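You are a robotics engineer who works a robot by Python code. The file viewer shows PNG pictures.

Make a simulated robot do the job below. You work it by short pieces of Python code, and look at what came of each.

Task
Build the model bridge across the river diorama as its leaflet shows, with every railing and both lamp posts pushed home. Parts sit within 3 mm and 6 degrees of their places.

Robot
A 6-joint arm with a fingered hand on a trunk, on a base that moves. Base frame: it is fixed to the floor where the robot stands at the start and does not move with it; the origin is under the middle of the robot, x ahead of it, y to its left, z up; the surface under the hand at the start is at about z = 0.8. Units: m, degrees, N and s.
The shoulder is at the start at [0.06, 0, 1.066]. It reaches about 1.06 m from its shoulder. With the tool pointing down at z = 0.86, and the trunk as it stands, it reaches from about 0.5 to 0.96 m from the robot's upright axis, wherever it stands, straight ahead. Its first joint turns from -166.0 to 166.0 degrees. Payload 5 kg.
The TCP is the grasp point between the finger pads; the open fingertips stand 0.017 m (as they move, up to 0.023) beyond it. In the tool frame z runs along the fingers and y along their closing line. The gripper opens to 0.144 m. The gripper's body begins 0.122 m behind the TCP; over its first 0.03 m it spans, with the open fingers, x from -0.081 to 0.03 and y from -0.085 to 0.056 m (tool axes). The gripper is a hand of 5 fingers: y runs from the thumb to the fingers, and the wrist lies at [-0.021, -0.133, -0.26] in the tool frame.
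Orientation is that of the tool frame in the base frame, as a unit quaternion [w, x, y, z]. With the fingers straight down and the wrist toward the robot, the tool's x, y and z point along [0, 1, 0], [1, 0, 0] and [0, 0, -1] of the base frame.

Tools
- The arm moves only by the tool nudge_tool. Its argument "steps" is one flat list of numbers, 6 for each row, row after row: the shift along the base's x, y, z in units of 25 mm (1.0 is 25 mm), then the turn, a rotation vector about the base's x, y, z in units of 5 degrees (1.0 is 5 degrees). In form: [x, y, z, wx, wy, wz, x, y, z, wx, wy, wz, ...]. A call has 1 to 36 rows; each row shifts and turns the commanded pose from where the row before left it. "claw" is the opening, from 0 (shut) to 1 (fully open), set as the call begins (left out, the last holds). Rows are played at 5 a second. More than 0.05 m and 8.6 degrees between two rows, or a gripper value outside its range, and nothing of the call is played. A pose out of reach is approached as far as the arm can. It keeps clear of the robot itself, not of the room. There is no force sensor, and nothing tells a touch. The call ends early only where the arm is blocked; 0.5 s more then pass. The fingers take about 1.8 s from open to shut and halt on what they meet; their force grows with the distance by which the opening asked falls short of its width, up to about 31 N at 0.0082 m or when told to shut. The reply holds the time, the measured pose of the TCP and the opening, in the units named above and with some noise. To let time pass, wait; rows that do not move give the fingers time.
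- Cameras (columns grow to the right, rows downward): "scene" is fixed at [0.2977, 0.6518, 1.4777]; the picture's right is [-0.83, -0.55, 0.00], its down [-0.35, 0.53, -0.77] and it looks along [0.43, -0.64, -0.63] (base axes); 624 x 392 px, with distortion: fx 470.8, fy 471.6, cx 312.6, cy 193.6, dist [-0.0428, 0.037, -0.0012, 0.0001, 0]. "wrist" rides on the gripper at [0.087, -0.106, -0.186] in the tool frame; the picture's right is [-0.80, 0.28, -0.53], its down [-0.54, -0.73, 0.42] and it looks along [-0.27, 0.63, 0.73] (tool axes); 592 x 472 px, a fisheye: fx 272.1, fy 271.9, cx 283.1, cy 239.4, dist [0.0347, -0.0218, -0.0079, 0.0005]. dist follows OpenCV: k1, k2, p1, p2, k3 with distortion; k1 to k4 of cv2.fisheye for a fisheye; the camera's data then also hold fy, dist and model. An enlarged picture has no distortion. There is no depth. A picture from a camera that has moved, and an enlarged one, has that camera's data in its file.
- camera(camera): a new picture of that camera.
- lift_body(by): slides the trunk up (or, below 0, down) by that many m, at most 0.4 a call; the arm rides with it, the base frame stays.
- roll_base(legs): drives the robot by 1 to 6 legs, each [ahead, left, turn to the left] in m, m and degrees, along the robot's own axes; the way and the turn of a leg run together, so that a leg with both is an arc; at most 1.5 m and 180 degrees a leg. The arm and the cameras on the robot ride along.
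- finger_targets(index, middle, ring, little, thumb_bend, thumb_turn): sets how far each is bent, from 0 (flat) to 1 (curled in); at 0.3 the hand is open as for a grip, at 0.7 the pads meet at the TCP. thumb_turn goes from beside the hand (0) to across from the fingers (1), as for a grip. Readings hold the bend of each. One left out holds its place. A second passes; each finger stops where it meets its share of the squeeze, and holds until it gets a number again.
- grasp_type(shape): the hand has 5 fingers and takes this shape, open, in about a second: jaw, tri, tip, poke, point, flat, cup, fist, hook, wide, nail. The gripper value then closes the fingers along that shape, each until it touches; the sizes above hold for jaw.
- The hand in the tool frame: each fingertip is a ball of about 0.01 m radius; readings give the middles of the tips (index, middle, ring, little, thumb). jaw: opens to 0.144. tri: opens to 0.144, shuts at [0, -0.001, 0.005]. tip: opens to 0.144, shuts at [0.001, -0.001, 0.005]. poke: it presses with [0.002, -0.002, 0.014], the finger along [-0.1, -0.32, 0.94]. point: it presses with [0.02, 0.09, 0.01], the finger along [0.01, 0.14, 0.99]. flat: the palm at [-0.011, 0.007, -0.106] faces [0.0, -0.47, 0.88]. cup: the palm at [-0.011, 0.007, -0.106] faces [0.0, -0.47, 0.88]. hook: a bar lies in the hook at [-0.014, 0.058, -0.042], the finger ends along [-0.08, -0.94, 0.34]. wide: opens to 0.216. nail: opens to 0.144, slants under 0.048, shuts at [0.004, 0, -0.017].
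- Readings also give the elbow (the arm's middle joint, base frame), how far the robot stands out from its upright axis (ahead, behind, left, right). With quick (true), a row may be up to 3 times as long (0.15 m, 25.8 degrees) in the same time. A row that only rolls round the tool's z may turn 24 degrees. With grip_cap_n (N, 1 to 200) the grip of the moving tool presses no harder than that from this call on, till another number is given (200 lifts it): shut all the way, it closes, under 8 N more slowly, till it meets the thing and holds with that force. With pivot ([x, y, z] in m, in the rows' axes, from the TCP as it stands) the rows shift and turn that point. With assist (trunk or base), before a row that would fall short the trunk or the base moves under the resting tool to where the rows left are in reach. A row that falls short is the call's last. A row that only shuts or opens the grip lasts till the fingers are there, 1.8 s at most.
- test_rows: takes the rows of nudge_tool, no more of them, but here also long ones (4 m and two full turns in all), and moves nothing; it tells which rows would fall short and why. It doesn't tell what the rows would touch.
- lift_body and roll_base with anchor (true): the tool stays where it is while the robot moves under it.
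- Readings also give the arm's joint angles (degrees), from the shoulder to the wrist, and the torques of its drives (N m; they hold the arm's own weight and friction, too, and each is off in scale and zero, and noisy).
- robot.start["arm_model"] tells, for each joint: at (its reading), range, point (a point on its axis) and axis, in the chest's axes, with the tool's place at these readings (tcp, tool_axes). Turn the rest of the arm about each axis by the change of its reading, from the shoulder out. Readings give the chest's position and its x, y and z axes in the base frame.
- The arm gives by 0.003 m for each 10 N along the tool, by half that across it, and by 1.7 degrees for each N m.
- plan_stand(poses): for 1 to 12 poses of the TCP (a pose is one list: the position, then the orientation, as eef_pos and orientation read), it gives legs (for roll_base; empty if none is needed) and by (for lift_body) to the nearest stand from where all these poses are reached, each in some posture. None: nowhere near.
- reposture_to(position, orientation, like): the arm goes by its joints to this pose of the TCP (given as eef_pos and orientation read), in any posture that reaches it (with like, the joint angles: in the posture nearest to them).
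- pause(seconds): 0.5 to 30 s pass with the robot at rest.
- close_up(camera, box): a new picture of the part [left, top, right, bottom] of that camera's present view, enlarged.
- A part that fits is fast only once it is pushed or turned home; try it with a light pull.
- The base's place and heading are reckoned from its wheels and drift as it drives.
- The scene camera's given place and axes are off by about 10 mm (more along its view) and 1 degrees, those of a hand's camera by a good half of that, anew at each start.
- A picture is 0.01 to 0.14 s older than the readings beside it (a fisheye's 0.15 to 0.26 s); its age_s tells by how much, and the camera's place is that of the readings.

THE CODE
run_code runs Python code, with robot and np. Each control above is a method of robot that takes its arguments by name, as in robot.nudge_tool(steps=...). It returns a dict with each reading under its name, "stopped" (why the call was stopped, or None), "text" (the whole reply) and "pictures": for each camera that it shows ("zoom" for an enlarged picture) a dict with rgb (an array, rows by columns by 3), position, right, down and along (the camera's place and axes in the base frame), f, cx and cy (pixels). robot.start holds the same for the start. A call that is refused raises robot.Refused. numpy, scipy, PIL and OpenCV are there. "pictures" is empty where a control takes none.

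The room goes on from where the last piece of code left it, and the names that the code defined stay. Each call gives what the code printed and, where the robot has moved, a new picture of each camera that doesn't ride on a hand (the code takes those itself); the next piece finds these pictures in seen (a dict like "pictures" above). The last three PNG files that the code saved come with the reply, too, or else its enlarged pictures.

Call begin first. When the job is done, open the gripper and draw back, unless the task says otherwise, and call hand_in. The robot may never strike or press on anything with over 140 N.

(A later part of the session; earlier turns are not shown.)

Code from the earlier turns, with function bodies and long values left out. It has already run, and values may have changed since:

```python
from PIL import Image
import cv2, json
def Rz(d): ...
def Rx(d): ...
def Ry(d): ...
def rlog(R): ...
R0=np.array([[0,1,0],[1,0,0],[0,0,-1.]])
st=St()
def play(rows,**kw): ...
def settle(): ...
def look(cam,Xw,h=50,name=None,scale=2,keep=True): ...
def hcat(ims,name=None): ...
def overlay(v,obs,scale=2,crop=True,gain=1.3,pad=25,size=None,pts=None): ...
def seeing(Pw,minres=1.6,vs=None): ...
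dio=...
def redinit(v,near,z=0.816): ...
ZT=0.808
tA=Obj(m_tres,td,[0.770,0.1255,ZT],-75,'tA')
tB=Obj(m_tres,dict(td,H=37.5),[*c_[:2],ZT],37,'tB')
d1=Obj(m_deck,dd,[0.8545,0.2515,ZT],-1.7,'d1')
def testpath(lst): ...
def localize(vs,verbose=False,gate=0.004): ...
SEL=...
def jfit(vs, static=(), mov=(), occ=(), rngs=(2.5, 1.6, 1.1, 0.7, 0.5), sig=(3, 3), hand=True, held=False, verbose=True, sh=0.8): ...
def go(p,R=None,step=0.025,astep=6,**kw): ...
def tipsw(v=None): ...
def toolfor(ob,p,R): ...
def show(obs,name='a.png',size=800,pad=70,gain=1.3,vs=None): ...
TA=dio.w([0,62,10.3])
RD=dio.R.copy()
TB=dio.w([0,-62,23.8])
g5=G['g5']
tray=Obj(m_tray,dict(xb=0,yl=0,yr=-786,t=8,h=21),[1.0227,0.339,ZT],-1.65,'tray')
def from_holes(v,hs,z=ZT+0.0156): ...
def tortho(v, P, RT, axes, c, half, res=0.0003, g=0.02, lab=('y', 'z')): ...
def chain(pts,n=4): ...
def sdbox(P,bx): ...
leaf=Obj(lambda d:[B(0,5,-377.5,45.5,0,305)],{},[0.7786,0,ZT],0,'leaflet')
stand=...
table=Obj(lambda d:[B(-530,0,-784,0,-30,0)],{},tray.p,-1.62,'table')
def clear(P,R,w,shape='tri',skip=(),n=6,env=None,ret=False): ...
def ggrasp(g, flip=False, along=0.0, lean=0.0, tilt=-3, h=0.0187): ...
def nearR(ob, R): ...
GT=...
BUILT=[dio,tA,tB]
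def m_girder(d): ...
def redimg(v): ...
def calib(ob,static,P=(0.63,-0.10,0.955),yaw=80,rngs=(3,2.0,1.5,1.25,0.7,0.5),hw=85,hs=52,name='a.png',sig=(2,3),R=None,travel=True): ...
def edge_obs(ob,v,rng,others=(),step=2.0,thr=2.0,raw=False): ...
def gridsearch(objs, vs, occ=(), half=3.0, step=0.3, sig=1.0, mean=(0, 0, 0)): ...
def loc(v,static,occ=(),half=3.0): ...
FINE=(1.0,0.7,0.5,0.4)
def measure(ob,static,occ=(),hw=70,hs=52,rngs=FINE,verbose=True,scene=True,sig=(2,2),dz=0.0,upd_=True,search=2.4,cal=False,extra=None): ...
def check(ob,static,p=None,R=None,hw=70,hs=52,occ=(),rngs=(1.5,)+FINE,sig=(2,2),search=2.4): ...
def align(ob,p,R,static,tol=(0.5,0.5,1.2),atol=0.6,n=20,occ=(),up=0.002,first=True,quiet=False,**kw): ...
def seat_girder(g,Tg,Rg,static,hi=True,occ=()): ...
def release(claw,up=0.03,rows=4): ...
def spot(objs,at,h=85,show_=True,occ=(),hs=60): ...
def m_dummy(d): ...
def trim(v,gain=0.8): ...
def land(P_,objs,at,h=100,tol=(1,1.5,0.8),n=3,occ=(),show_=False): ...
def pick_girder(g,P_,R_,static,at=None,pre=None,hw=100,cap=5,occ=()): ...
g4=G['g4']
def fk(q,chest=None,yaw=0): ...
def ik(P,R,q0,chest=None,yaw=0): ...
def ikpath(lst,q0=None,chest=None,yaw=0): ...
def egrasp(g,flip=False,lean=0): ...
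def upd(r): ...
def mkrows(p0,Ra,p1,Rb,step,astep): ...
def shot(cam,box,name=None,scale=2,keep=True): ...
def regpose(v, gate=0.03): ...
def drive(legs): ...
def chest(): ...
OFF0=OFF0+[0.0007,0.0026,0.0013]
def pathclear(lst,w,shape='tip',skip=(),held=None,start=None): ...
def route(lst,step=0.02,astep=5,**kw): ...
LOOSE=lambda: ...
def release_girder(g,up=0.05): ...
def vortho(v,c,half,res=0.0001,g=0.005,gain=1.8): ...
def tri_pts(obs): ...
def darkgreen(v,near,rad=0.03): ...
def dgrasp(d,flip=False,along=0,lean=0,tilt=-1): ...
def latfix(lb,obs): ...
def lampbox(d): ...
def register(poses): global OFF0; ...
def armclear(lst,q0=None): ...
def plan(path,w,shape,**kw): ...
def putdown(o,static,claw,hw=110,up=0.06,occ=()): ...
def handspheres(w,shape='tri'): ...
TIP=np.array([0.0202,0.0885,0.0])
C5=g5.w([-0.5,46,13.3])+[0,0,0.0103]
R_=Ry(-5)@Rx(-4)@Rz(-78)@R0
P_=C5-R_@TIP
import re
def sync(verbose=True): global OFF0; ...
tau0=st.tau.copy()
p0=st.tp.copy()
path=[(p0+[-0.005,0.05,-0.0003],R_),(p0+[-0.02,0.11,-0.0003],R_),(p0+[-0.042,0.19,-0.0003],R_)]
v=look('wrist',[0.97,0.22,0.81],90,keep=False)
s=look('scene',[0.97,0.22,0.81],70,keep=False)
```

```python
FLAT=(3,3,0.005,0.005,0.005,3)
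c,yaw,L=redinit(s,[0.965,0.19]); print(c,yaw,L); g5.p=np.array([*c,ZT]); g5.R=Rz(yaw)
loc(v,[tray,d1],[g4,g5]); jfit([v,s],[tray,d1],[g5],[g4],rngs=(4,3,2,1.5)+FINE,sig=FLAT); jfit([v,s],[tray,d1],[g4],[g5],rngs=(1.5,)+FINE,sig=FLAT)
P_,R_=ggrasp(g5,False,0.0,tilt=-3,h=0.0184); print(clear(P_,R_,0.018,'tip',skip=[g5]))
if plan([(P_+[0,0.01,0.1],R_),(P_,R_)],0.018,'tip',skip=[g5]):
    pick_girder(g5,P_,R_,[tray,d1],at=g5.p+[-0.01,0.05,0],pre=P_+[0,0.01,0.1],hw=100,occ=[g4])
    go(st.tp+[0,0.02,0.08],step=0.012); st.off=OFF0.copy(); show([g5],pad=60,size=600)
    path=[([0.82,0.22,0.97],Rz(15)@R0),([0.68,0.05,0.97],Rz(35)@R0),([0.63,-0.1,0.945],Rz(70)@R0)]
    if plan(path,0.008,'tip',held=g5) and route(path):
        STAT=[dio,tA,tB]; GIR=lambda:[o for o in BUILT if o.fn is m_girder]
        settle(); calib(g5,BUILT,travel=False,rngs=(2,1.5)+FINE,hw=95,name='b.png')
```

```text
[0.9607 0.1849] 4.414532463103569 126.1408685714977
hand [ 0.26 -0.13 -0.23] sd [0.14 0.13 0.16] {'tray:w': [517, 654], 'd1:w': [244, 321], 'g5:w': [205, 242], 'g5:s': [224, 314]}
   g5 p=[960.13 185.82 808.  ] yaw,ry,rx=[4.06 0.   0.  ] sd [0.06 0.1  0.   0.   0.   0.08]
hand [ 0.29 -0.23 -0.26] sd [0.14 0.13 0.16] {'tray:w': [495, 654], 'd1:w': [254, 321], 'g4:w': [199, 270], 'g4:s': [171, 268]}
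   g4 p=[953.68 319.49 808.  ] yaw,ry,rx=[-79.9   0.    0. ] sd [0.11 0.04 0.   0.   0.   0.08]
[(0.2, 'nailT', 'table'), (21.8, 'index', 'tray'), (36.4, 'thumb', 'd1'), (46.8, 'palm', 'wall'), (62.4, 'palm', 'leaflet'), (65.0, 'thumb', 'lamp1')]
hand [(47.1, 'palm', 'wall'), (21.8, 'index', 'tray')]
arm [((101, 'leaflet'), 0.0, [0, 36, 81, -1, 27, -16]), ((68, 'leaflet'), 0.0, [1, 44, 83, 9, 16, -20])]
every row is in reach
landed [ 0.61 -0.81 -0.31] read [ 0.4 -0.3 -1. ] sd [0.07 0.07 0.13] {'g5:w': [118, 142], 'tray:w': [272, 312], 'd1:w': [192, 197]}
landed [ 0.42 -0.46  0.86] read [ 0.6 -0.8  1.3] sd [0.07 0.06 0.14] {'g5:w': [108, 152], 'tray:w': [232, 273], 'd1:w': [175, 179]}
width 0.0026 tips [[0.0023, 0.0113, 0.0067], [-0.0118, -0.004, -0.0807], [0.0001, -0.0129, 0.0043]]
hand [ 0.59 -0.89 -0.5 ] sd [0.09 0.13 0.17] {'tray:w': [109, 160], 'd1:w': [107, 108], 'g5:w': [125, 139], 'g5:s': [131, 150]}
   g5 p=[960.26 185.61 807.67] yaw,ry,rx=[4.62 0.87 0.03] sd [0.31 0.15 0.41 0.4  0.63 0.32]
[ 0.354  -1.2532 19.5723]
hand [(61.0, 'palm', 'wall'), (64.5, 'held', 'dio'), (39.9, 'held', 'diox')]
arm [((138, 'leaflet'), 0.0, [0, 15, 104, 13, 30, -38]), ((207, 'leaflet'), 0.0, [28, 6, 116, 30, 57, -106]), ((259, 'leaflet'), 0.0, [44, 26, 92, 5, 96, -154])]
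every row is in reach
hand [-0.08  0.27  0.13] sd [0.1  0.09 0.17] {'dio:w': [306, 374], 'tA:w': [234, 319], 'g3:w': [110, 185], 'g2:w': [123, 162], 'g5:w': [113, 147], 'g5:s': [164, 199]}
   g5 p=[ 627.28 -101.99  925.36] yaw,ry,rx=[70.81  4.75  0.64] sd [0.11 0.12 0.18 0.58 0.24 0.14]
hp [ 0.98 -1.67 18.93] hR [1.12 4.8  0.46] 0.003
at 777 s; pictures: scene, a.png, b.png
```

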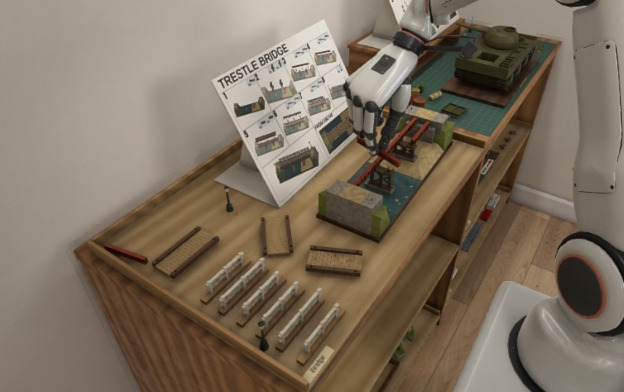

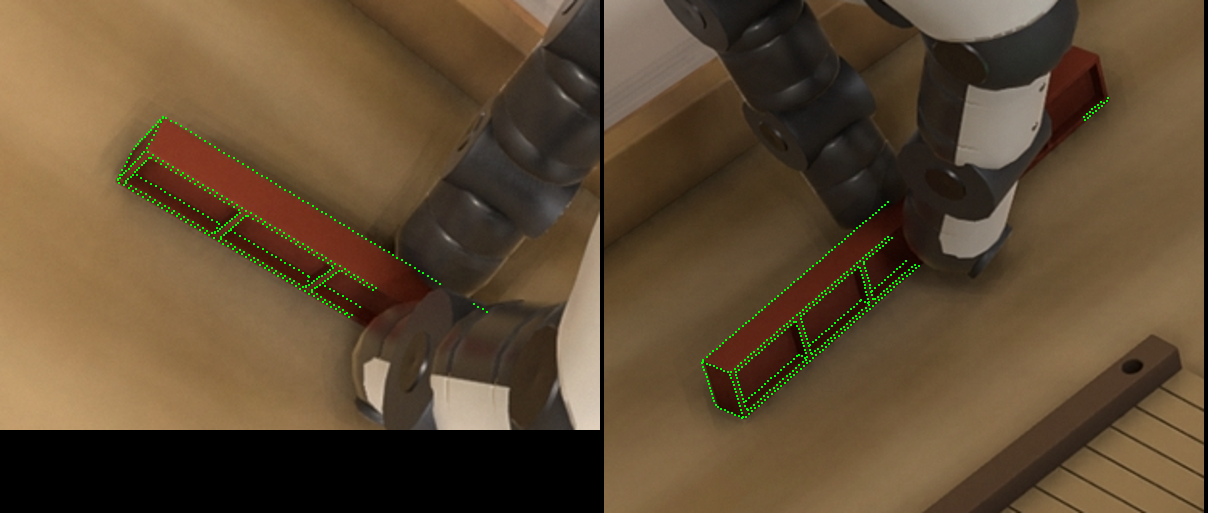

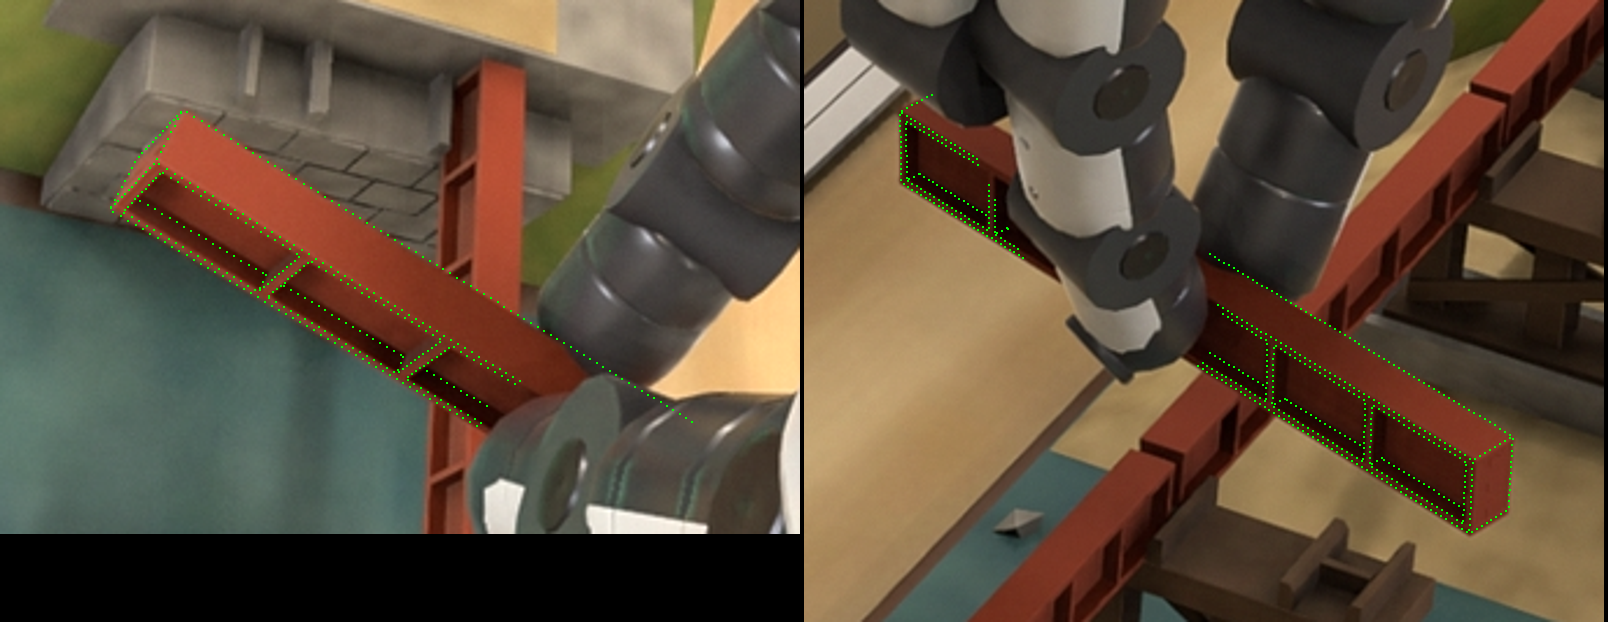

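```python
GS=(2,2,0.01,0.3,1,1)
def finish_girder(g,key):
    Tg=GT[key]; Rg=nearR(g,RD); P_,R_=toolfor(g,Tg,Rg); print(clear(P_,R_,0.014,'tip',skip=[g],n=3))
    if not plan([(P_+[0,0,0.06],R_),(P_+[0,0,0.032],R_)],0.008,'tip',held=g): return
    go(P_+[0,0,0.06],R_,astep=5); go(P_+[0,0,0.032],step=0.01)
    ok=seat_girder(g,Tg,Rg,STAT,occ=GIR()); show([g]+BUILT,size=800)
    if ok and abs(g.p-Tg)[2]<0.002:
        release_girder(g); check(g,STAT,Tg,Rg,hw=85,hs=60,sig=(2,2,2,1,1,1),search=0,occ=GIR()); BUILT.append(g); show(BUILT,'c.png',size=800); g.p[2]=Tg[2]
finish_girder(g5,('near',2))
```

```text
[(2.7, 'index', 'g2'), (42.0, 'thumb', 'tB'), (43.3, 'thumb', 'tA')]
hand [(43.4, 'held', 'g3'), (19.0, 'held', 'g6')]
arm [((278, 'leaflet'), 0.0, [54, 10, 116, 43, 47, -106]), ((344, 'leaflet'), 0.0, [54, 13, 117, 48, 45, -110])]
every row is in reach
0 err [ 0.06  0.21 -0.18] ang [-0.11 -1.41 -0.27] hp [ 1.  -1.4 18.9] [[195, 214], [245, 314], [2, 4], [104, 147], [86, 174]]
0 err [-0.99 -0.9  -0.75] ang [-0.11 -0.04  0.57] hp [ 0.9 -1.7 19. ] [[161, 207], [261, 314], [98, 148], [105, 176]]
1 err [-0.32  0.45  0.37] ang [-0.2  -0.18 -0.01] hp [ 0.9 -1.9 19. ] [[178, 211], [249, 310], [93, 149], [110, 176]]
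hand [-0.03  0.1  -1.16] sd [0.13 0.07 0.26] {'dio:w': [131, 162], 'tA:w': [264, 314], 'g5:w': [119, 130], 'g5:s': [104, 159]}
   g5 p=[ 609.71 -191.    872.35] yaw,ry,rx=[ 0.83 -1.97 -0.81] sd [0.27 0.14 0.5  0.6  0.58 0.3 ]
seat [-0.74 -0.1   3.05] [ 0.5727 -0.9914 19.2511] 0.0011
at 786 s; pictures: scene, a.png
```

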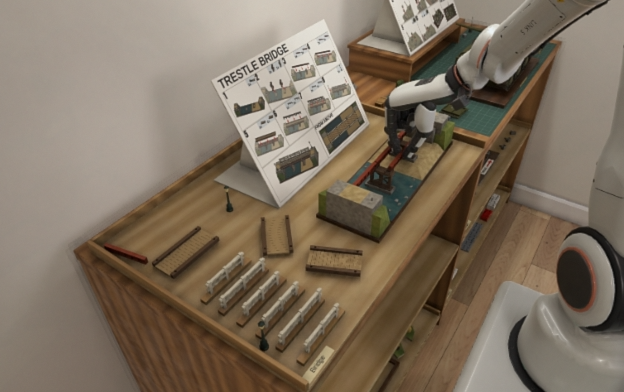

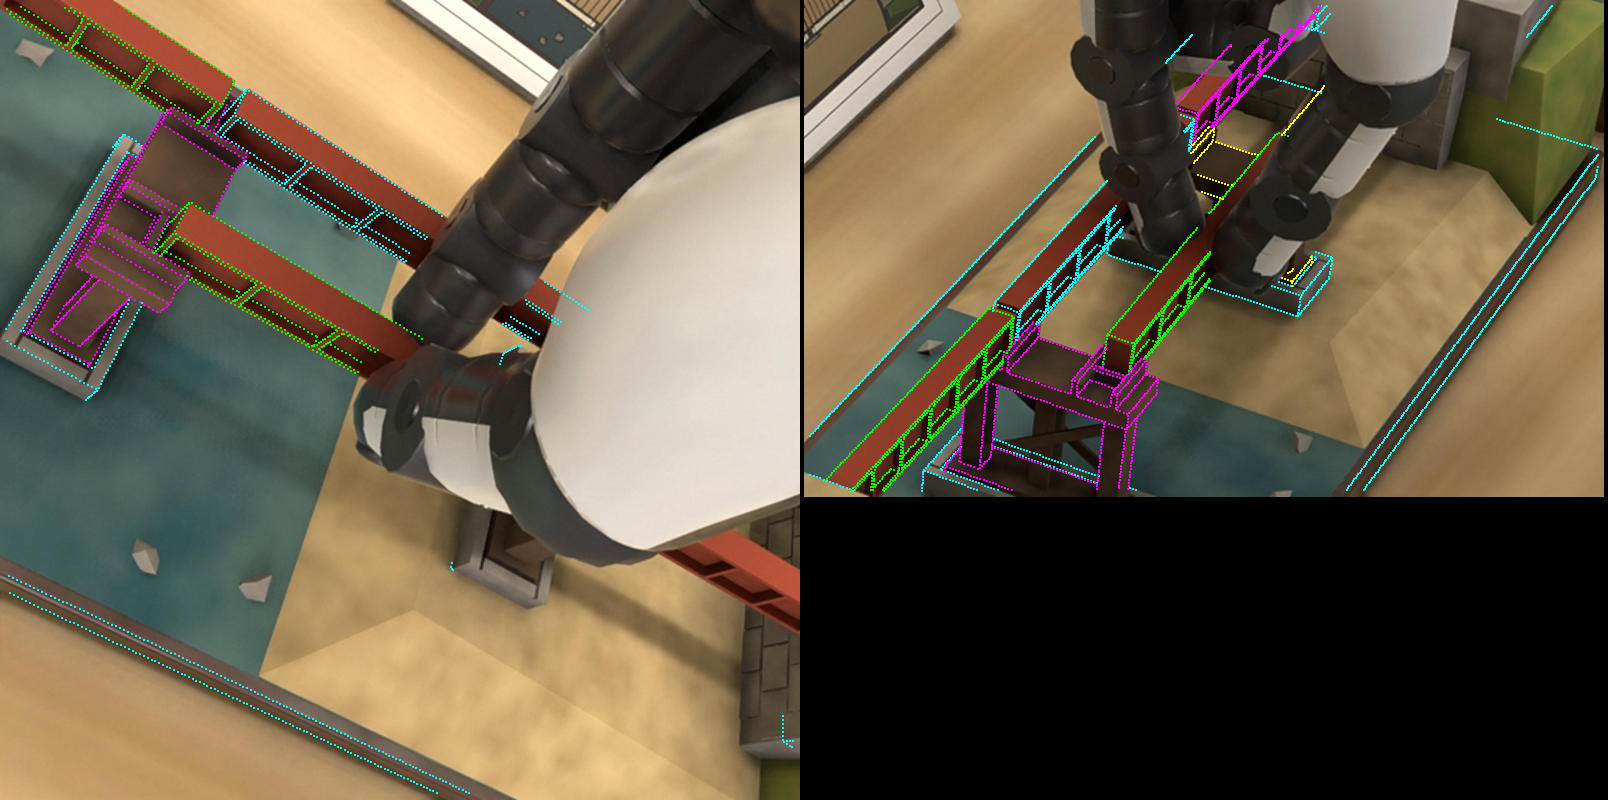

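```python
Tg=GT['near',2]; Rg=nearR(g5,RD); t0_=st.tau.copy(); print((st.vs[0]['P']-st.tp)*1000)
go(st.tp+[0.0003,0.0003,-0.002],step=0.001); settle()
measure(g5,STAT,hw=85,hs=52,sig=(1,0.3,1,2,2,1),cal=True,search=0,occ=GIR(),rngs=(2,1.5)+FINE); print('seat',np.round((g5.p-Tg)*1000,2),g5.hp*1000,st.w,st.tau-t0_,(st.vs[0]['P']-st.tp)*1000)
s=look('scene',dio.w([-17,-30,65]),52,keep=False); hcat([overlay(st.vs[0],[g5],size=800),overlay(s,[g5],crop=False,scale=1.8)],'a.png');
```

```text
[-1.4828  0.2483  2.8576]
hand [ 0.34  0.08 -1.37] sd [0.13 0.06 0.25] {'dio:w': [136, 157], 'tA:w': [265, 311], 'g5:w': [111, 130], 'g5:s': [108, 155]}
   g5 p=[ 611.19 -190.17  868.96] yaw,ry,rx=[ 1.32 -0.5   0.86] sd [0.27 0.15 0.5  0.68 0.59 0.35]
seat [ 0.75  0.73 -0.34] [ 0.6893 -0.9539 17.3392] 0.0011 [-0.31 -1.87 -0.08 -1.09  0.52  0.3   0.07] [-0.2332  0.6264 -0.4454]
at 788 s; pictures: scene, a.png
```

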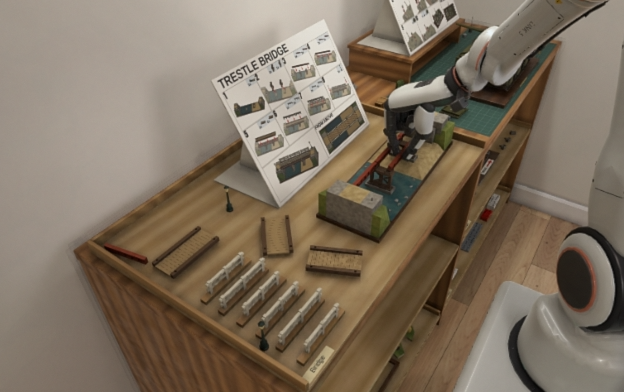

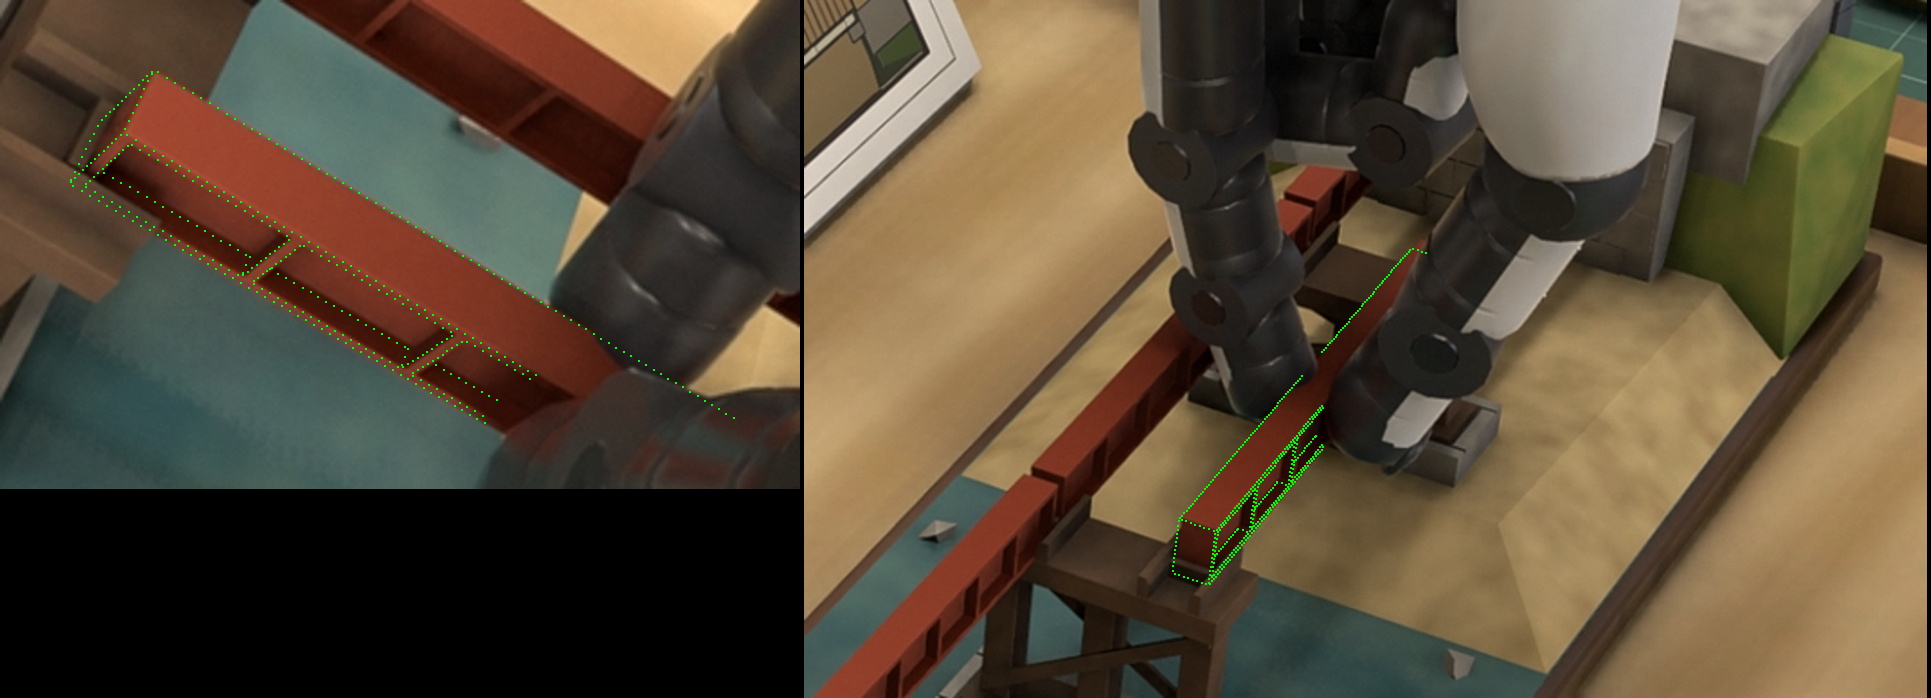

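```python
release_girder(g5); g5.p=Tg.copy(); g5.R=Rg.copy(); BUILT.append(g5)
TARGET={'tA':(TA,RD),'tB':(TB,RD),'g3':(GT['far',1],RD),'g2':(GT['far',2],RD),'g1':(GT['far',3],RD),'g6':(GT['near',3],RD),'g5':(GT['near',2],RD),'g4':(GT['near',1],RD)}
def surveyshots(lst):
    out=[]
    for P_,R_,ats in lst:
        if not testpath([(P_,R_)]).startswith('every'): print('skip',P_); continue
        go(P_,R_); settle(); vs=[look('wrist',dio.w(a[:3]),a[3],keep=False) for a in ats]
        w=shot('wrist',[130,110,330,310],keep=False); localize([w]); d=np.r_[w['P']-w['eef'],0,0,0]
        loc(vs,[dio],[o for o in BUILT if o is not dio]); jfit(vs,[dio],occ=[o for o in BUILT if o is not dio],rngs=FINE,verbose=False); out+=vs
    return out
def refit(objs,vs,sig=(2,2),rngs=(1.5,)+FINE):
    for o in objs:
        use=[v for v in vs if seeing(o.p,0.8,[v]) or seeing(o.w([0,40,10]),0.8,[v]) or seeing(o.w([0,-40,10]),0.8,[v])]
        fixed=[dict(v,cam='scene') for v in use]
        f=jfit(fixed,[],[o],[q for q in BUILT if q is not o],rngs,sig=sig,verbose=False); T_,R_=TARGET[o.name]; R_=max([R_,R_@Rz(180)],key=lambda Q:np.trace(Q.T@o.R))
        print(o.name,'off',np.round((o.p-T_)@RD*1000,2),'deg',np.round(np.degrees(rlog(o.R@R_.T)),2),'sd',np.round(f['sd'][6:9],2),list(f['q'].values()),len(use))
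sv=surveyshots([([0.70,-0.2,0.99],Rz(-20)@R0,[(0,110,65,55),(0,20,65,55)]),([0.70,-0.36,0.99],Rz(-20)@R0,[(0,-110,65,55),(0,-30,65,50)]),([0.62,-0.33,0.99],Rz(-75)@R0,[(0,-110,65,55),(0,-30,65,50)]),([0.62,-0.14,0.99],Rz(-75)@R0,[(0,110,65,55),(0,40,65,55)]),([0.60,-0.2,1.0],Rz(-20)@R0,[(0,110,65,55),(0,20,65,55)]),([0.60,-0.38,1.02],Rz(-20)@R0,[(0,-110,65,55),(0,-30,65,55)])])
sv+=[look('scene',dio.w([0,y,65]),55,keep=False) for y in (100,0,-100)]
refit([o for o in BUILT if o is not dio],sv)
hcat([overlay(sv[i],BUILT,crop=False,scale=1.1) for i in (1,3,5)],'a.png');
```

```text
off 0.022704899557332233 w 0.012799999999999999
0.0127 [[0.0008, 0.0165, 0.0064], [-0.0002, -0.0184, 0.0037]]
tA off [-0.3   0.21  0.24] deg [ 0.19  0.06 -0.  ] sd [0.03 0.02 0.05] [[2316, 2687]] 11
tB off [-0.26  0.31  0.01] deg [0.31 0.04 0.11] sd [0.03 0.03 0.05] [[2031, 2459]] 12
g3 off [-0.19  0.01  0.9 ] deg [ 0.09 -0.75 -0.18] sd [0.02 0.05 0.07] [[1290, 1541]] 9
g2 off [-0.5  -0.14  0.93] deg [-0.07 -0.54 -0.03] sd [0.02 0.05 0.07] [[2077, 2736]] 13
g1 off [-0.23  0.06  1.43] deg [-0.06  0.06  0.08] sd [0.02 0.05 0.09] [[1095, 1472]] 8
g6 off [-0.53 -0.12  1.04] deg [-0.26 -0.2   0.16] sd [0.02 0.05 0.08] [[1275, 1611]] 8
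g5 off [-0.36  0.07  1.01] deg [-0.24 -0.4   0.18] sd [0.01 0.05 0.06] [[2137, 2651]] 13
at 811 s; pictures: scene, a.png
```

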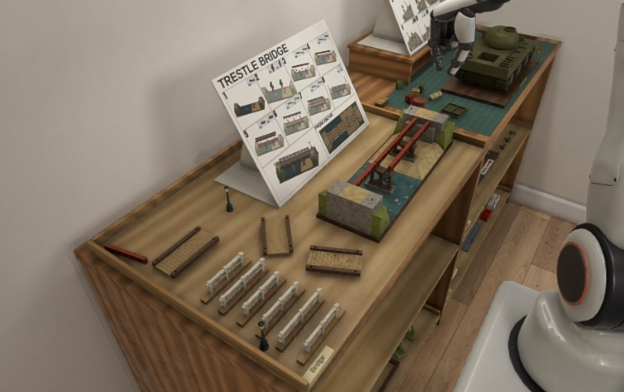

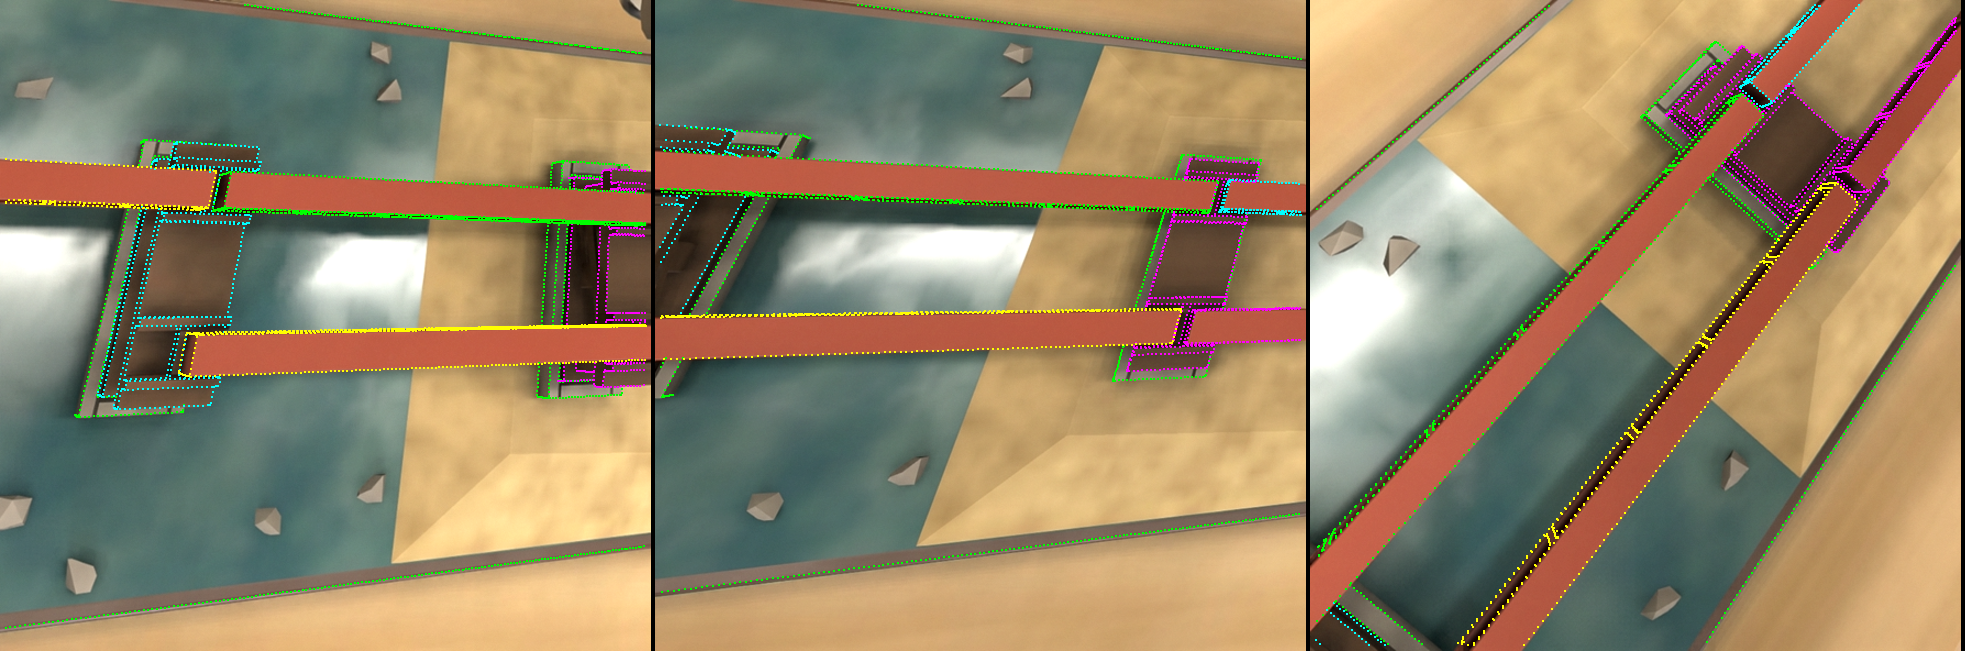

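```python
import inspect, types
fn=[k for k,v in globals().items() if isinstance(v,types.FunctionType)]
print(fn)
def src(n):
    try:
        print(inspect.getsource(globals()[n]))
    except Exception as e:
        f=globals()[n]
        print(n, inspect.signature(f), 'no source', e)
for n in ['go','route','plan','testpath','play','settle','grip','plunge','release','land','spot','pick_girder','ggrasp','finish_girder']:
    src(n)
```

```text
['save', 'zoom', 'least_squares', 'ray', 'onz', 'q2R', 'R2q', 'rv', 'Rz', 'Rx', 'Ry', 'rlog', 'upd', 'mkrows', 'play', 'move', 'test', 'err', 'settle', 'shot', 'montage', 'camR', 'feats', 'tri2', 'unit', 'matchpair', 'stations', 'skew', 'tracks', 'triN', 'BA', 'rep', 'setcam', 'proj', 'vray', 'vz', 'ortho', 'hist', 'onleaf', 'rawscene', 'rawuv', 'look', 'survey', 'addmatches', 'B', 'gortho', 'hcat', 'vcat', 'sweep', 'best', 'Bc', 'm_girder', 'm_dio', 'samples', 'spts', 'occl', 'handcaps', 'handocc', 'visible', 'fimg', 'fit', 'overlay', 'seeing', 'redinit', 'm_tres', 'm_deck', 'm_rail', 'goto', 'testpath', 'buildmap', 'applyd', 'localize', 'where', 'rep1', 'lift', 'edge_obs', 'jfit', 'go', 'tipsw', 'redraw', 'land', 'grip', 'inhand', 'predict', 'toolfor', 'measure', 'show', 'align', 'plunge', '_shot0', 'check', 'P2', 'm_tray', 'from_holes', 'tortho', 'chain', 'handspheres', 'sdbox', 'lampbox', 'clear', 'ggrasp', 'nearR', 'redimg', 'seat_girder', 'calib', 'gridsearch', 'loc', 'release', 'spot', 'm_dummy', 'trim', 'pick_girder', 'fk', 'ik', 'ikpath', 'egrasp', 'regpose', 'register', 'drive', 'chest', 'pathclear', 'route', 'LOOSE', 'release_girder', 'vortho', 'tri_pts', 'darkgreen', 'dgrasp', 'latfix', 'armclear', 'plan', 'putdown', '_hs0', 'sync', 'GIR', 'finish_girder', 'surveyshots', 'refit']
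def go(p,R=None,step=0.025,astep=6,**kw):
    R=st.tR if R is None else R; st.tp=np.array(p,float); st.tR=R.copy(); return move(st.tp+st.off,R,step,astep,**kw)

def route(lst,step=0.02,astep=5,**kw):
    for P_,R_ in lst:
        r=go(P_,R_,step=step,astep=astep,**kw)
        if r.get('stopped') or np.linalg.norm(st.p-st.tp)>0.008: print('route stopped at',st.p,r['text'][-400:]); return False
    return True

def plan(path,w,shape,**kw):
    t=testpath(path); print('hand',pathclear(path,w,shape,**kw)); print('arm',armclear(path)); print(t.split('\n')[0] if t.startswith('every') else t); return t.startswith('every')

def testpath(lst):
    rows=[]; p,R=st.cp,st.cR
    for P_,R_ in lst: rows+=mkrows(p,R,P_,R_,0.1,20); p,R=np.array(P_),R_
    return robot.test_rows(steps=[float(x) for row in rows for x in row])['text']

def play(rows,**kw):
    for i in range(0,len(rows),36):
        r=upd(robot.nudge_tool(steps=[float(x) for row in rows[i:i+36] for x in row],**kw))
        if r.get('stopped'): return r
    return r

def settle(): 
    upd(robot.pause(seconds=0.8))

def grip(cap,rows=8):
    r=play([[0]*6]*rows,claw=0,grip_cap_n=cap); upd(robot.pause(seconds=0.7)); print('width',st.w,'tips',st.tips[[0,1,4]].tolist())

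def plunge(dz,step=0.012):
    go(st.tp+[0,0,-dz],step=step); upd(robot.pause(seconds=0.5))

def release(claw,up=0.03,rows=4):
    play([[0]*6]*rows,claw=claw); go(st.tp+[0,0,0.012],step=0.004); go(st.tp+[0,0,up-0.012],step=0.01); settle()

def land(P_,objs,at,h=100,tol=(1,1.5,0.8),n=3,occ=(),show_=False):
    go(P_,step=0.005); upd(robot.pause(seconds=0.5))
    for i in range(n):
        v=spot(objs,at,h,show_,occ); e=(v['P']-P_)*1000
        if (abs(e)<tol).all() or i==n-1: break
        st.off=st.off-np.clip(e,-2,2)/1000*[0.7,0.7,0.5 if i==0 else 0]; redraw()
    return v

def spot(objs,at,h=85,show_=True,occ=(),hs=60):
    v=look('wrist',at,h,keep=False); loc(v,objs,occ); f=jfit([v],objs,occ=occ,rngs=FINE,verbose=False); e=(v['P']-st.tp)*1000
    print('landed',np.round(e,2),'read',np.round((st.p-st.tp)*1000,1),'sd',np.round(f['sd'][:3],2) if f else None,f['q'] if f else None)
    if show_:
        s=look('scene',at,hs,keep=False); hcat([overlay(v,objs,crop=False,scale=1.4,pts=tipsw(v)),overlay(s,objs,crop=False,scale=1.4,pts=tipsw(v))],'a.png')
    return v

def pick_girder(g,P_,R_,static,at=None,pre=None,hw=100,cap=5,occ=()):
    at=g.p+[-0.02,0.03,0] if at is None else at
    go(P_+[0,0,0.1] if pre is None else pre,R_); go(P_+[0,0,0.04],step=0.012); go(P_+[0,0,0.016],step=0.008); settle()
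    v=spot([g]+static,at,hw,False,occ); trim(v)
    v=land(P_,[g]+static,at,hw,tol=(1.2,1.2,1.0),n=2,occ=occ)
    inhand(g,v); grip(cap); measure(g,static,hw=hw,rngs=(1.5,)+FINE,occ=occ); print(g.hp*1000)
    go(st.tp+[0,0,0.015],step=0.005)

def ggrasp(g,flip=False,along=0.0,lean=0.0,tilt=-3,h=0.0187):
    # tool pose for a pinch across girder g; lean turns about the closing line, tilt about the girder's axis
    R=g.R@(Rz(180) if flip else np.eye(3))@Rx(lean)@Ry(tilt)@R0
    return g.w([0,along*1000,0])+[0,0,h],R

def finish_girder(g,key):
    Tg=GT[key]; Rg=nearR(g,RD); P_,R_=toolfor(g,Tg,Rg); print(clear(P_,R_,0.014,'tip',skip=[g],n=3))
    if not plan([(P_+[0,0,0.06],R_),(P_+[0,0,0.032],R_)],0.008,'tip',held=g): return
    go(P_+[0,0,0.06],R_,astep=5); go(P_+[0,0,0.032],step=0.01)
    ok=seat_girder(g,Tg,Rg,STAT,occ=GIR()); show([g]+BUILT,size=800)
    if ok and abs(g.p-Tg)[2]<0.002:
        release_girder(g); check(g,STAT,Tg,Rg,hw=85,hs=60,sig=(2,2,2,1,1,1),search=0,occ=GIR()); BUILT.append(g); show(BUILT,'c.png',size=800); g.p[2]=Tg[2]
at 811 s; pictures: none, as the robot has not moved
```

```python
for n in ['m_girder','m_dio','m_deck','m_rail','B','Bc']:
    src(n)
print(SEL.keys())
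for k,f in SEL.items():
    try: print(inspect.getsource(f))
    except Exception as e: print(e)
r=robot.camera(camera='scene'); Image.fromarray(r['pictures']['scene']['rgb']).resize((1248,784),Image.BICUBIC).save('a.png')
print(st.p,st.tp,st.off,st.q,st.r['robot x, y, heading'])
```

```text
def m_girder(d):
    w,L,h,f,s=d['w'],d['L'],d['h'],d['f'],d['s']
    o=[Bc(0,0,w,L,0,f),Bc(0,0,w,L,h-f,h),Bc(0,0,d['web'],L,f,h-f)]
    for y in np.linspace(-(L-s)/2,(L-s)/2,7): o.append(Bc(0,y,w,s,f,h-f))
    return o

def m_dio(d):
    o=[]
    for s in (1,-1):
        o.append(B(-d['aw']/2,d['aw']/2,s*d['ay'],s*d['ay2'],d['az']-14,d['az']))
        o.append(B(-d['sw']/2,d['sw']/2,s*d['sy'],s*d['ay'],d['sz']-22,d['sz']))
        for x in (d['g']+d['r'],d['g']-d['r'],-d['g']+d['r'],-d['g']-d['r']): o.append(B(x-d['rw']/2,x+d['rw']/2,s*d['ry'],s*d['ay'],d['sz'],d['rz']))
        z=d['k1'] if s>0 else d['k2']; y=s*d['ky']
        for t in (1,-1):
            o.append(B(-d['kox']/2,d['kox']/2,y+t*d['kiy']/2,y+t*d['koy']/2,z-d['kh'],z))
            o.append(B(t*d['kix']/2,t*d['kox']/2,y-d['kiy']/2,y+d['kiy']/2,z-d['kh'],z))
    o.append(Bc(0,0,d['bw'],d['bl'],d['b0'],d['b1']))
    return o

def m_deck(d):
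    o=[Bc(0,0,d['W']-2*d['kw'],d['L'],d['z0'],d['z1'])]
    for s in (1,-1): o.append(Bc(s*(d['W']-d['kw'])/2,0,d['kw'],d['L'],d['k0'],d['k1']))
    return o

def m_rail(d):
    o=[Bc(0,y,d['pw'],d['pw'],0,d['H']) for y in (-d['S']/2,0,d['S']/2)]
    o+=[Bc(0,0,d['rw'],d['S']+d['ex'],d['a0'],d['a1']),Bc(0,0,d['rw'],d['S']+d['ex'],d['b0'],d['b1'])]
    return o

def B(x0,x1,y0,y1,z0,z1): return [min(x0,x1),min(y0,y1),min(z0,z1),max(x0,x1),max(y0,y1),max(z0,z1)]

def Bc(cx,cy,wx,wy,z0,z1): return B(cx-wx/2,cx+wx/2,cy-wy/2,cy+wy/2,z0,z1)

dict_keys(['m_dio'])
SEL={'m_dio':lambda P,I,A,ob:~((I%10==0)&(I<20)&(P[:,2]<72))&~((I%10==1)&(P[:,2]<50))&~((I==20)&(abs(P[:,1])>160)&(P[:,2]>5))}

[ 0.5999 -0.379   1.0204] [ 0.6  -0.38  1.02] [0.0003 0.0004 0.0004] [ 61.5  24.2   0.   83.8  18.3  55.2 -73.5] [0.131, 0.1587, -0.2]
at 811 s; pictures: a.png
```

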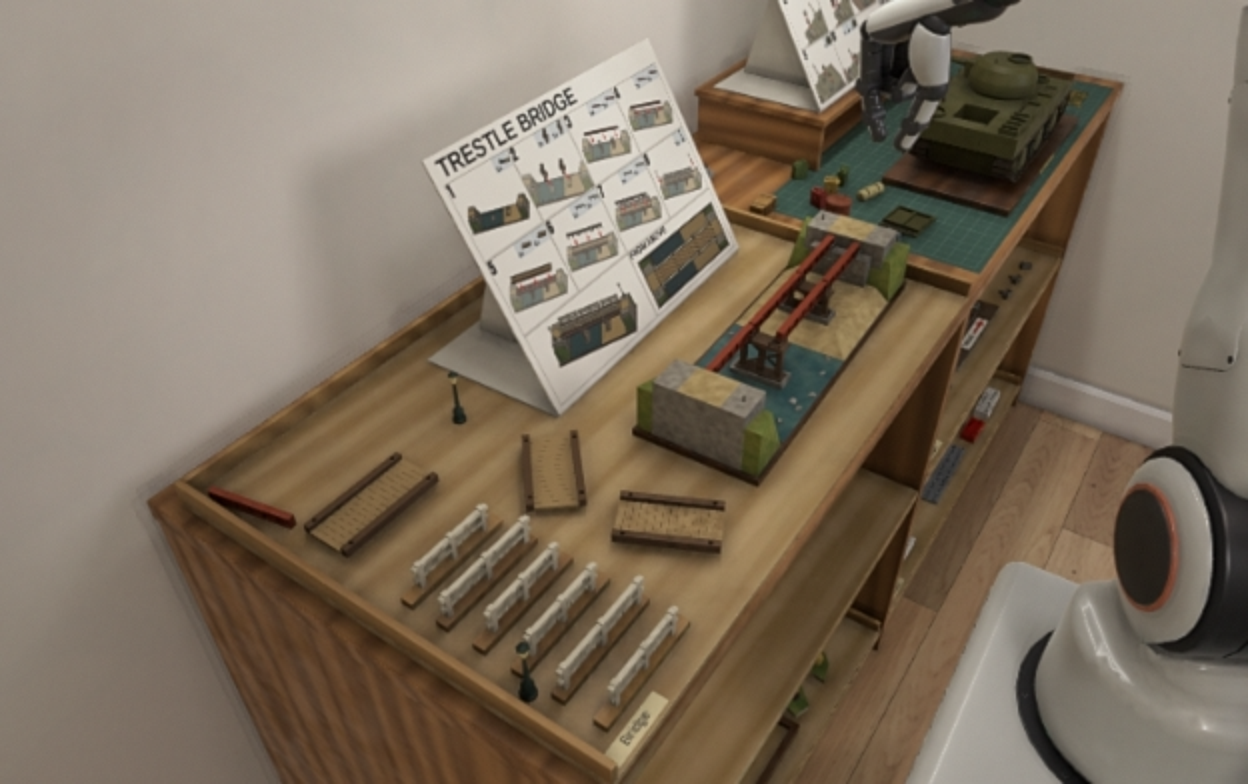

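```python
res=[]
for flip in (True,False):
  for along in (-0.04,-0.035,-0.03,-0.02):
    for lean in (-20,-10,0,10,20):
      for tilt in (-16,-12,-8,-4,0,4,8):
        P_,R_=ggrasp(g4,flip,along,lean,tilt,h=0.0184)
        c=clear(P_,R_,0.015,'tip',skip=[g4,table],n=2); t=clear(P_,R_,0.015,'tip',env=[table],n=1)
        res.append((c[0][0],flip,along,lean,tilt,c,t))
res.sort(key=lambda r:-r[0])
for r in res[:14]: print(r)
print([r for r in res if not r[1]][:3])
print([r for r in res if r[1] and r[4]>=-8][:6])
```

```text
(2.5, True, -0.04, -20, -16, [(2.5, 'index', 'tray'), (6.8, 'wrist', 'leaflet')], [(-4.1, 'nailT', 'table')])
(2.4, True, -0.04, -10, -16, [(2.4, 'index', 'tray'), (13.0, 'wrist', 'leaflet')], [(-4.4, 'nailT', 'table')])
(2.3, True, -0.04, 0, -16, [(2.3, 'index', 'tray'), (19.9, 'index', 'd1')], [(-4.0, 'nailT', 'table')])
(1.7, True, -0.04, -20, -12, [(1.7, 'index', 'tray'), (20.1, 'index', 'd1')], [(-3.0, 'nailT', 'table')])
(1.6, True, -0.04, -10, -12, [(1.6, 'index', 'tray'), (20.1, 'index', 'd1')], [(-3.2, 'nailT', 'table')])
(1.5, True, -0.035, -20, -16, [(1.5, 'index', 'tray'), (7.0, 'wrist', 'leaflet')], [(-4.1, 'nailT', 'table')])
(1.4, True, -0.04, 0, -12, [(1.4, 'index', 'tray'), (19.8, 'index', 'd1')], [(-2.8, 'nailT', 'table')])
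(1.4, True, -0.035, -10, -16, [(1.4, 'index', 'tray'), (14.7, 'wrist', 'leaflet')], [(-4.4, 'nailT', 'table')])
(1.3, True, -0.035, 0, -16, [(1.3, 'index', 'tray'), (24.5, 'index', 'd1')], [(-4.0, 'nailT', 'table')])
(0.7, True, -0.035, -20, -12, [(0.7, 'index', 'tray'), (23.6, 'wrist', 'leaflet')], [(-3.0, 'nailT', 'table')])
(0.6, True, -0.035, -10, -12, [(0.6, 'index', 'tray'), (24.8, 'index', 'd1')], [(-3.2, 'nailT', 'table')])
(0.5, True, -0.04, -20, -8, [(0.5, 'index', 'tray'), (20.4, 'index', 'd1')], [(-1.8, 'nailT', 'table')])
(0.5, True, -0.04, -10, -8, [(0.5, 'index', 'tray'), (20.3, 'index', 'd1')], [(-1.9, 'nailT', 'table')])
(0.5, True, -0.035, 0, -12, [(0.5, 'index', 'tray'), (24.4, 'index', 'd1')], [(-2.8, 'nailT', 'table')])
[(-0.8, False, -0.04, 10, 8, [(-0.8, 'thumb', 'tray'), (20.8, 'thumb', 'd1')], [(-2.6, 'nailI', 'table')]), (-0.8, False, -0.04, 20, 8, [(-0.8, 'thumb', 'tray'), (20.1, 'ring', 'd1')], [(-2.3, 'nailI', 'table')]), (-1.0, False, -0.04, 0, 8, [(-1.0, 'thumb', 'tray'), (20.6, 'thumb', 'd1')], [(-2.4, 'nailI', 'table')])]
[(0.5, True, -0.04, -20, -8, [(0.5, 'index', 'tray'), (20.4, 'index', 'd1')], [(-1.8, 'nailT', 'table')]), (0.5, True, -0.04, -10, -8, [(0.5, 'index', 'tray'), (20.3, 'index', 'd1')], [(-1.9, 'nailT', 'table')]), (0.4, True, -0.04, 0, -8, [(0.4, 'index', 'tray'), (19.7, 'index', 'd1')], [(-1.5, 'nailT', 'table')]), (-0.4, True, -0.035, -20, -8, [(-0.4, 'index', 'tray'), (24.9, 'index', 'd1')], [(-1.8, 'nailT', 'table')]), (-0.4, True, -0.035, -10, -8, [(-0.4, 'index', 'tray'), (24.9, 'index', 'd1')], [(-1.9, 'nailT', 'table')]), (-0.5, True, -0.035, 0, -8, [(-0.5, 'index', 'tray'), (24.3, 'index', 'd1')], [(-1.5, 'nailT', 'table')])]
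at 811 s; pictures: none, as the robot has not moved
```

```python
sync()
P_,R_=ggrasp(g4,True,-0.041,0,-7,h=0.0188); print(P_,clear(P_,R_,0.0135,'tip',skip=[g4],n=4))
path=[((0.63,-0.1,1.02),Rz(30)@R0),((0.72,0.2,1.0),Rz(70)@R0),((0.88,0.29,0.96),R_),(P_+[0,0,0.05],R_)]
ok=plan(path+[(P_,R_)],0.0135,'tip',skip=[g4])
if ok:
    route(path,step=0.03,astep=6); settle(); print(st.w,st.tips[[0,4]])
    v=spot([g4,d1,tray],g4.p+[-0.03,-0.01,0],110,True)
```

```text
sync: cmd - my target [-0.4 -0.2 -0.6]
[0.9133 0.3123 0.8268] [(-0.7, 'nailT', 'table'), (1.0, 'index', 'tray'), (18.5, 'index', 'd1'), (41.7, 'wrist', 'wall')]
hand [(113.2, 'nailI', 'dio'), (105.8, 'nailT', 'dio'), (74.4, 'wrist', 'wall'), (33.4, 'nailI', 'tray'), (1.0, 'index', 'tray')]
arm [((346, 'leaflet'), 0.0, [46, 8, 106, 20, 74, -115]), ((216, 'leaflet'), 0.0, [10, 14, 101, 20, 76, -120]), ((64, 'wall'), 0.0, [2, 61, 35, 4, 116, -141]), ((39, 'wall'), 3.6, [0, 80, 12, 4, 117, -138]), ((37, 'wall'), 2.7, [0, 83, 12, 6, 113, -139])]
would fall short: row 10, 11 (row 10: the arm is stretched; short by 0.013 m and 0.0 degrees; no clear posture reaches the last pose from here; it does with the base 0.1 m ahead and 0.0 to the left; it does with the tool turned by [3.0, -15.0, -2.0] degrees about the base axes; with assist the robot looks for a place from which the rows are in reach)
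fingertips at the last pose, as now bent (base frame): [[0.91, 0.33, 0.824], [0.929, 0.301, 0.893], [0.952, 0.3, 0.904], [0.969, 0.3, 0.914], [0.917, 0.296, 0.821]]
at 811 s; pictures: scene
```

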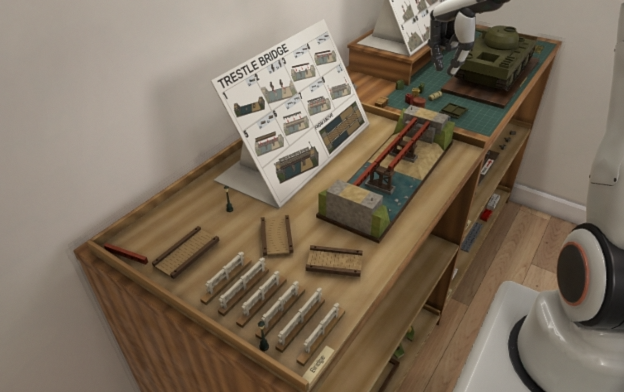

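```python
for lean in (-25,-18,-12,12,18):
    P_,R_=ggrasp(g4,True,-0.041,lean,-7,h=0.0188); print('lean',lean,R_[:,2].round(2),clear(P_,R_,0.0135,'tip',skip=[g4],n=4))
    path=[((0.63,-0.1,1.02),Rz(30)@R0),((0.72,0.2,1.0),Rz(70)@R0),((0.88,0.29,0.96),R_),(P_+[0,0,0.05],R_)]
    ok=plan(path+[(P_,R_)],0.0135,'tip',skip=[g4])
```

```text
lean -25 [ 0.39  0.19 -0.9 ] [(-0.7, 'nailT', 'table'), (1.1, 'index', 'tray'), (19.3, 'index', 'd1'), (50.9, 'wrist', 'leaflet')]
hand [(113.2, 'nailI', 'dio'), (105.8, 'nailT', 'dio'), (116.9, 'nailT', 'd1'), (32.8, 'nailI', 'tray'), (1.1, 'index', 'tray')]
arm [((346, 'leaflet'), 0.0, [46, 8, 106, 20, 74, -115]), ((216, 'leaflet'), 0.0, [10, 14, 101, 20, 76, -120]), ((106, 'leaflet'), 0.0, [4, 38, 76, 31, 80, -160]), ((55, 'leaflet'), 0.0, [2, 49, 70, 35, 75, -161]), ((40, 'leaflet'), 0.0, [2, 53, 70, 38, 72, -164])]
every row is in reach
lean -18 [ 0.28  0.17 -0.94] [(-1.0, 'nailT', 'table'), (1.1, 'index', 'tray'), (19.3, 'index', 'd1'), (46.8, 'wrist', 'leaflet')]
hand [(113.2, 'nailI', 'dio'), (105.8, 'nailT', 'dio'), (110.3, 'wrist', 'leaflet'), (32.8, 'nailI', 'tray'), (1.1, 'index', 'tray')]
arm [((346, 'leaflet'), 0.0, [46, 8, 106, 20, 74, -115]), ((216, 'leaflet'), 0.0, [10, 14, 101, 20, 76, -120]), ((99, 'leaflet'), 0.0, [3, 42, 68, 24, 87, -153]), ((48, 'leaflet'), 0.0, [1, 54, 60, 27, 82, -153]), ((36, 'leaflet'), 0.0, [1, 57, 61, 30, 79, -155])]
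every row is in reach
lean -12 [ 0.18  0.16 -0.97] [(-1.1, 'nailT', 'table'), (1.1, 'index', 'tray'), (19.2, 'index', 'd1'), (46.3, 'wrist', 'leaflet')]
hand [(113.2, 'nailI', 'dio'), (105.8, 'nailT', 'dio'), (106.1, 'wrist', 'leaflet'), (33.1, 'nailI', 'tray'), (1.1, 'index', 'tray')]
arm [((346, 'leaflet'), 0.0, [46, 8, 106, 20, 74, -115]), ((216, 'leaflet'), 0.0, [10, 14, 101, 20, 76, -120]), ((94, 'leaflet'), 0.0, [3, 47, 59, 18, 95, -148]), ((47, 'leaflet'), 0.0, [1, 59, 50, 20, 91, -147]), ((36, 'leaflet'), 0.0, [1, 62, 51, 23, 87, -149])]
every row is in reach
lean 12 [-0.22  0.08 -0.97] [(-7.5, 'wrist', 'wall'), (-1.1, 'nailT', 'table'), (0.7, 'index', 'tray'), (17.7, 'index', 'd1')]
hand [(113.2, 'nailI', 'dio'), (105.8, 'nailT', 'dio'), (25.2, 'wrist', 'wall'), (-7.5, 'wrist', 'wall'), (-7.5, 'wrist', 'wall')]
arm [((346, 'leaflet'), 0.0, [46, 8, 106, 20, 74, -115]), ((216, 'leaflet'), 0.0, [10, 14, 101, 20, 76, -120]), ((48, 'wall'), 17.1, [2, 74, 12, -5, 133, -137]), ((38, 'wall'), 29.2, [0, 80, 12, 3, 119, -132]), ((37, 'wall'), 28.2, [0, 83, 12, 4, 115, -132])]
would fall short: row 9, 10, 11 (row 9: the arm is stretched; short by 0.021 m and 4.0 degrees; no clear posture reaches the last pose from here; it does with the base 0.2 m ahead and 0.0 to the left; it does with the tool turned by [4.0, -29.0, -4.0] degrees about the base axes; with assist the robot looks for a place from which the rows are in reach)
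fingertips at the last pose, as now bent (base frame): [[0.91, 0.33, 0.824], [0.942, 0.303, 0.89], [0.967, 0.302, 0.895], [0.986, 0.303, 0.901], [0.916, 0.295, 0.822]]
lean 18 [-0.32  0.07 -0.94] [(-31.1, 'wrist', 'wall'), (-1.0, 'nailT', 'table'), (0.5, 'index', 'tray'), (17.4, 'index', 'd1')]
hand [(113.2, 'nailI', 'dio'), (105.8, 'nailT', 'dio'), (1.6, 'wrist', 'wall'), (-31.1, 'wrist', 'wall'), (-31.1, 'wrist', 'wall')]
arm [((346, 'leaflet'), 0.0, [46, 8, 106, 20, 74, -115]), ((216, 'leaflet'), 0.0, [10, 14, 101, 20, 76, -120]), ((47, 'wall'), 29.5, [2, 74, 12, -6, 134, -135]), ((38, 'wall'), 41.9, [0, 80, 12, 2, 120, -129]), ((37, 'wall'), 41.0, [0, 84, 12, 4, 116, -129])]
would fall short: row 9, 10, 11 (row 9: the arm is stretched; short by 0.035 m and 7.0 degrees; no clear posture reaches the last pose from here; it does with the base 0.2 m ahead and 0.0 to the left; it does with the tool turned by [4.0, -30.0, -3.0] degrees about the base axes; with assist the robot looks for a place from which the rows are in reach)
fingertips at the last pose, as now bent (base frame): [[0.909, 0.33, 0.824], [0.948, 0.304, 0.887], [0.974, 0.303, 0.889], [0.993, 0.305, 0.893], [0.916, 0.295, 0.822]]
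at 811 s; pictures: scene
```

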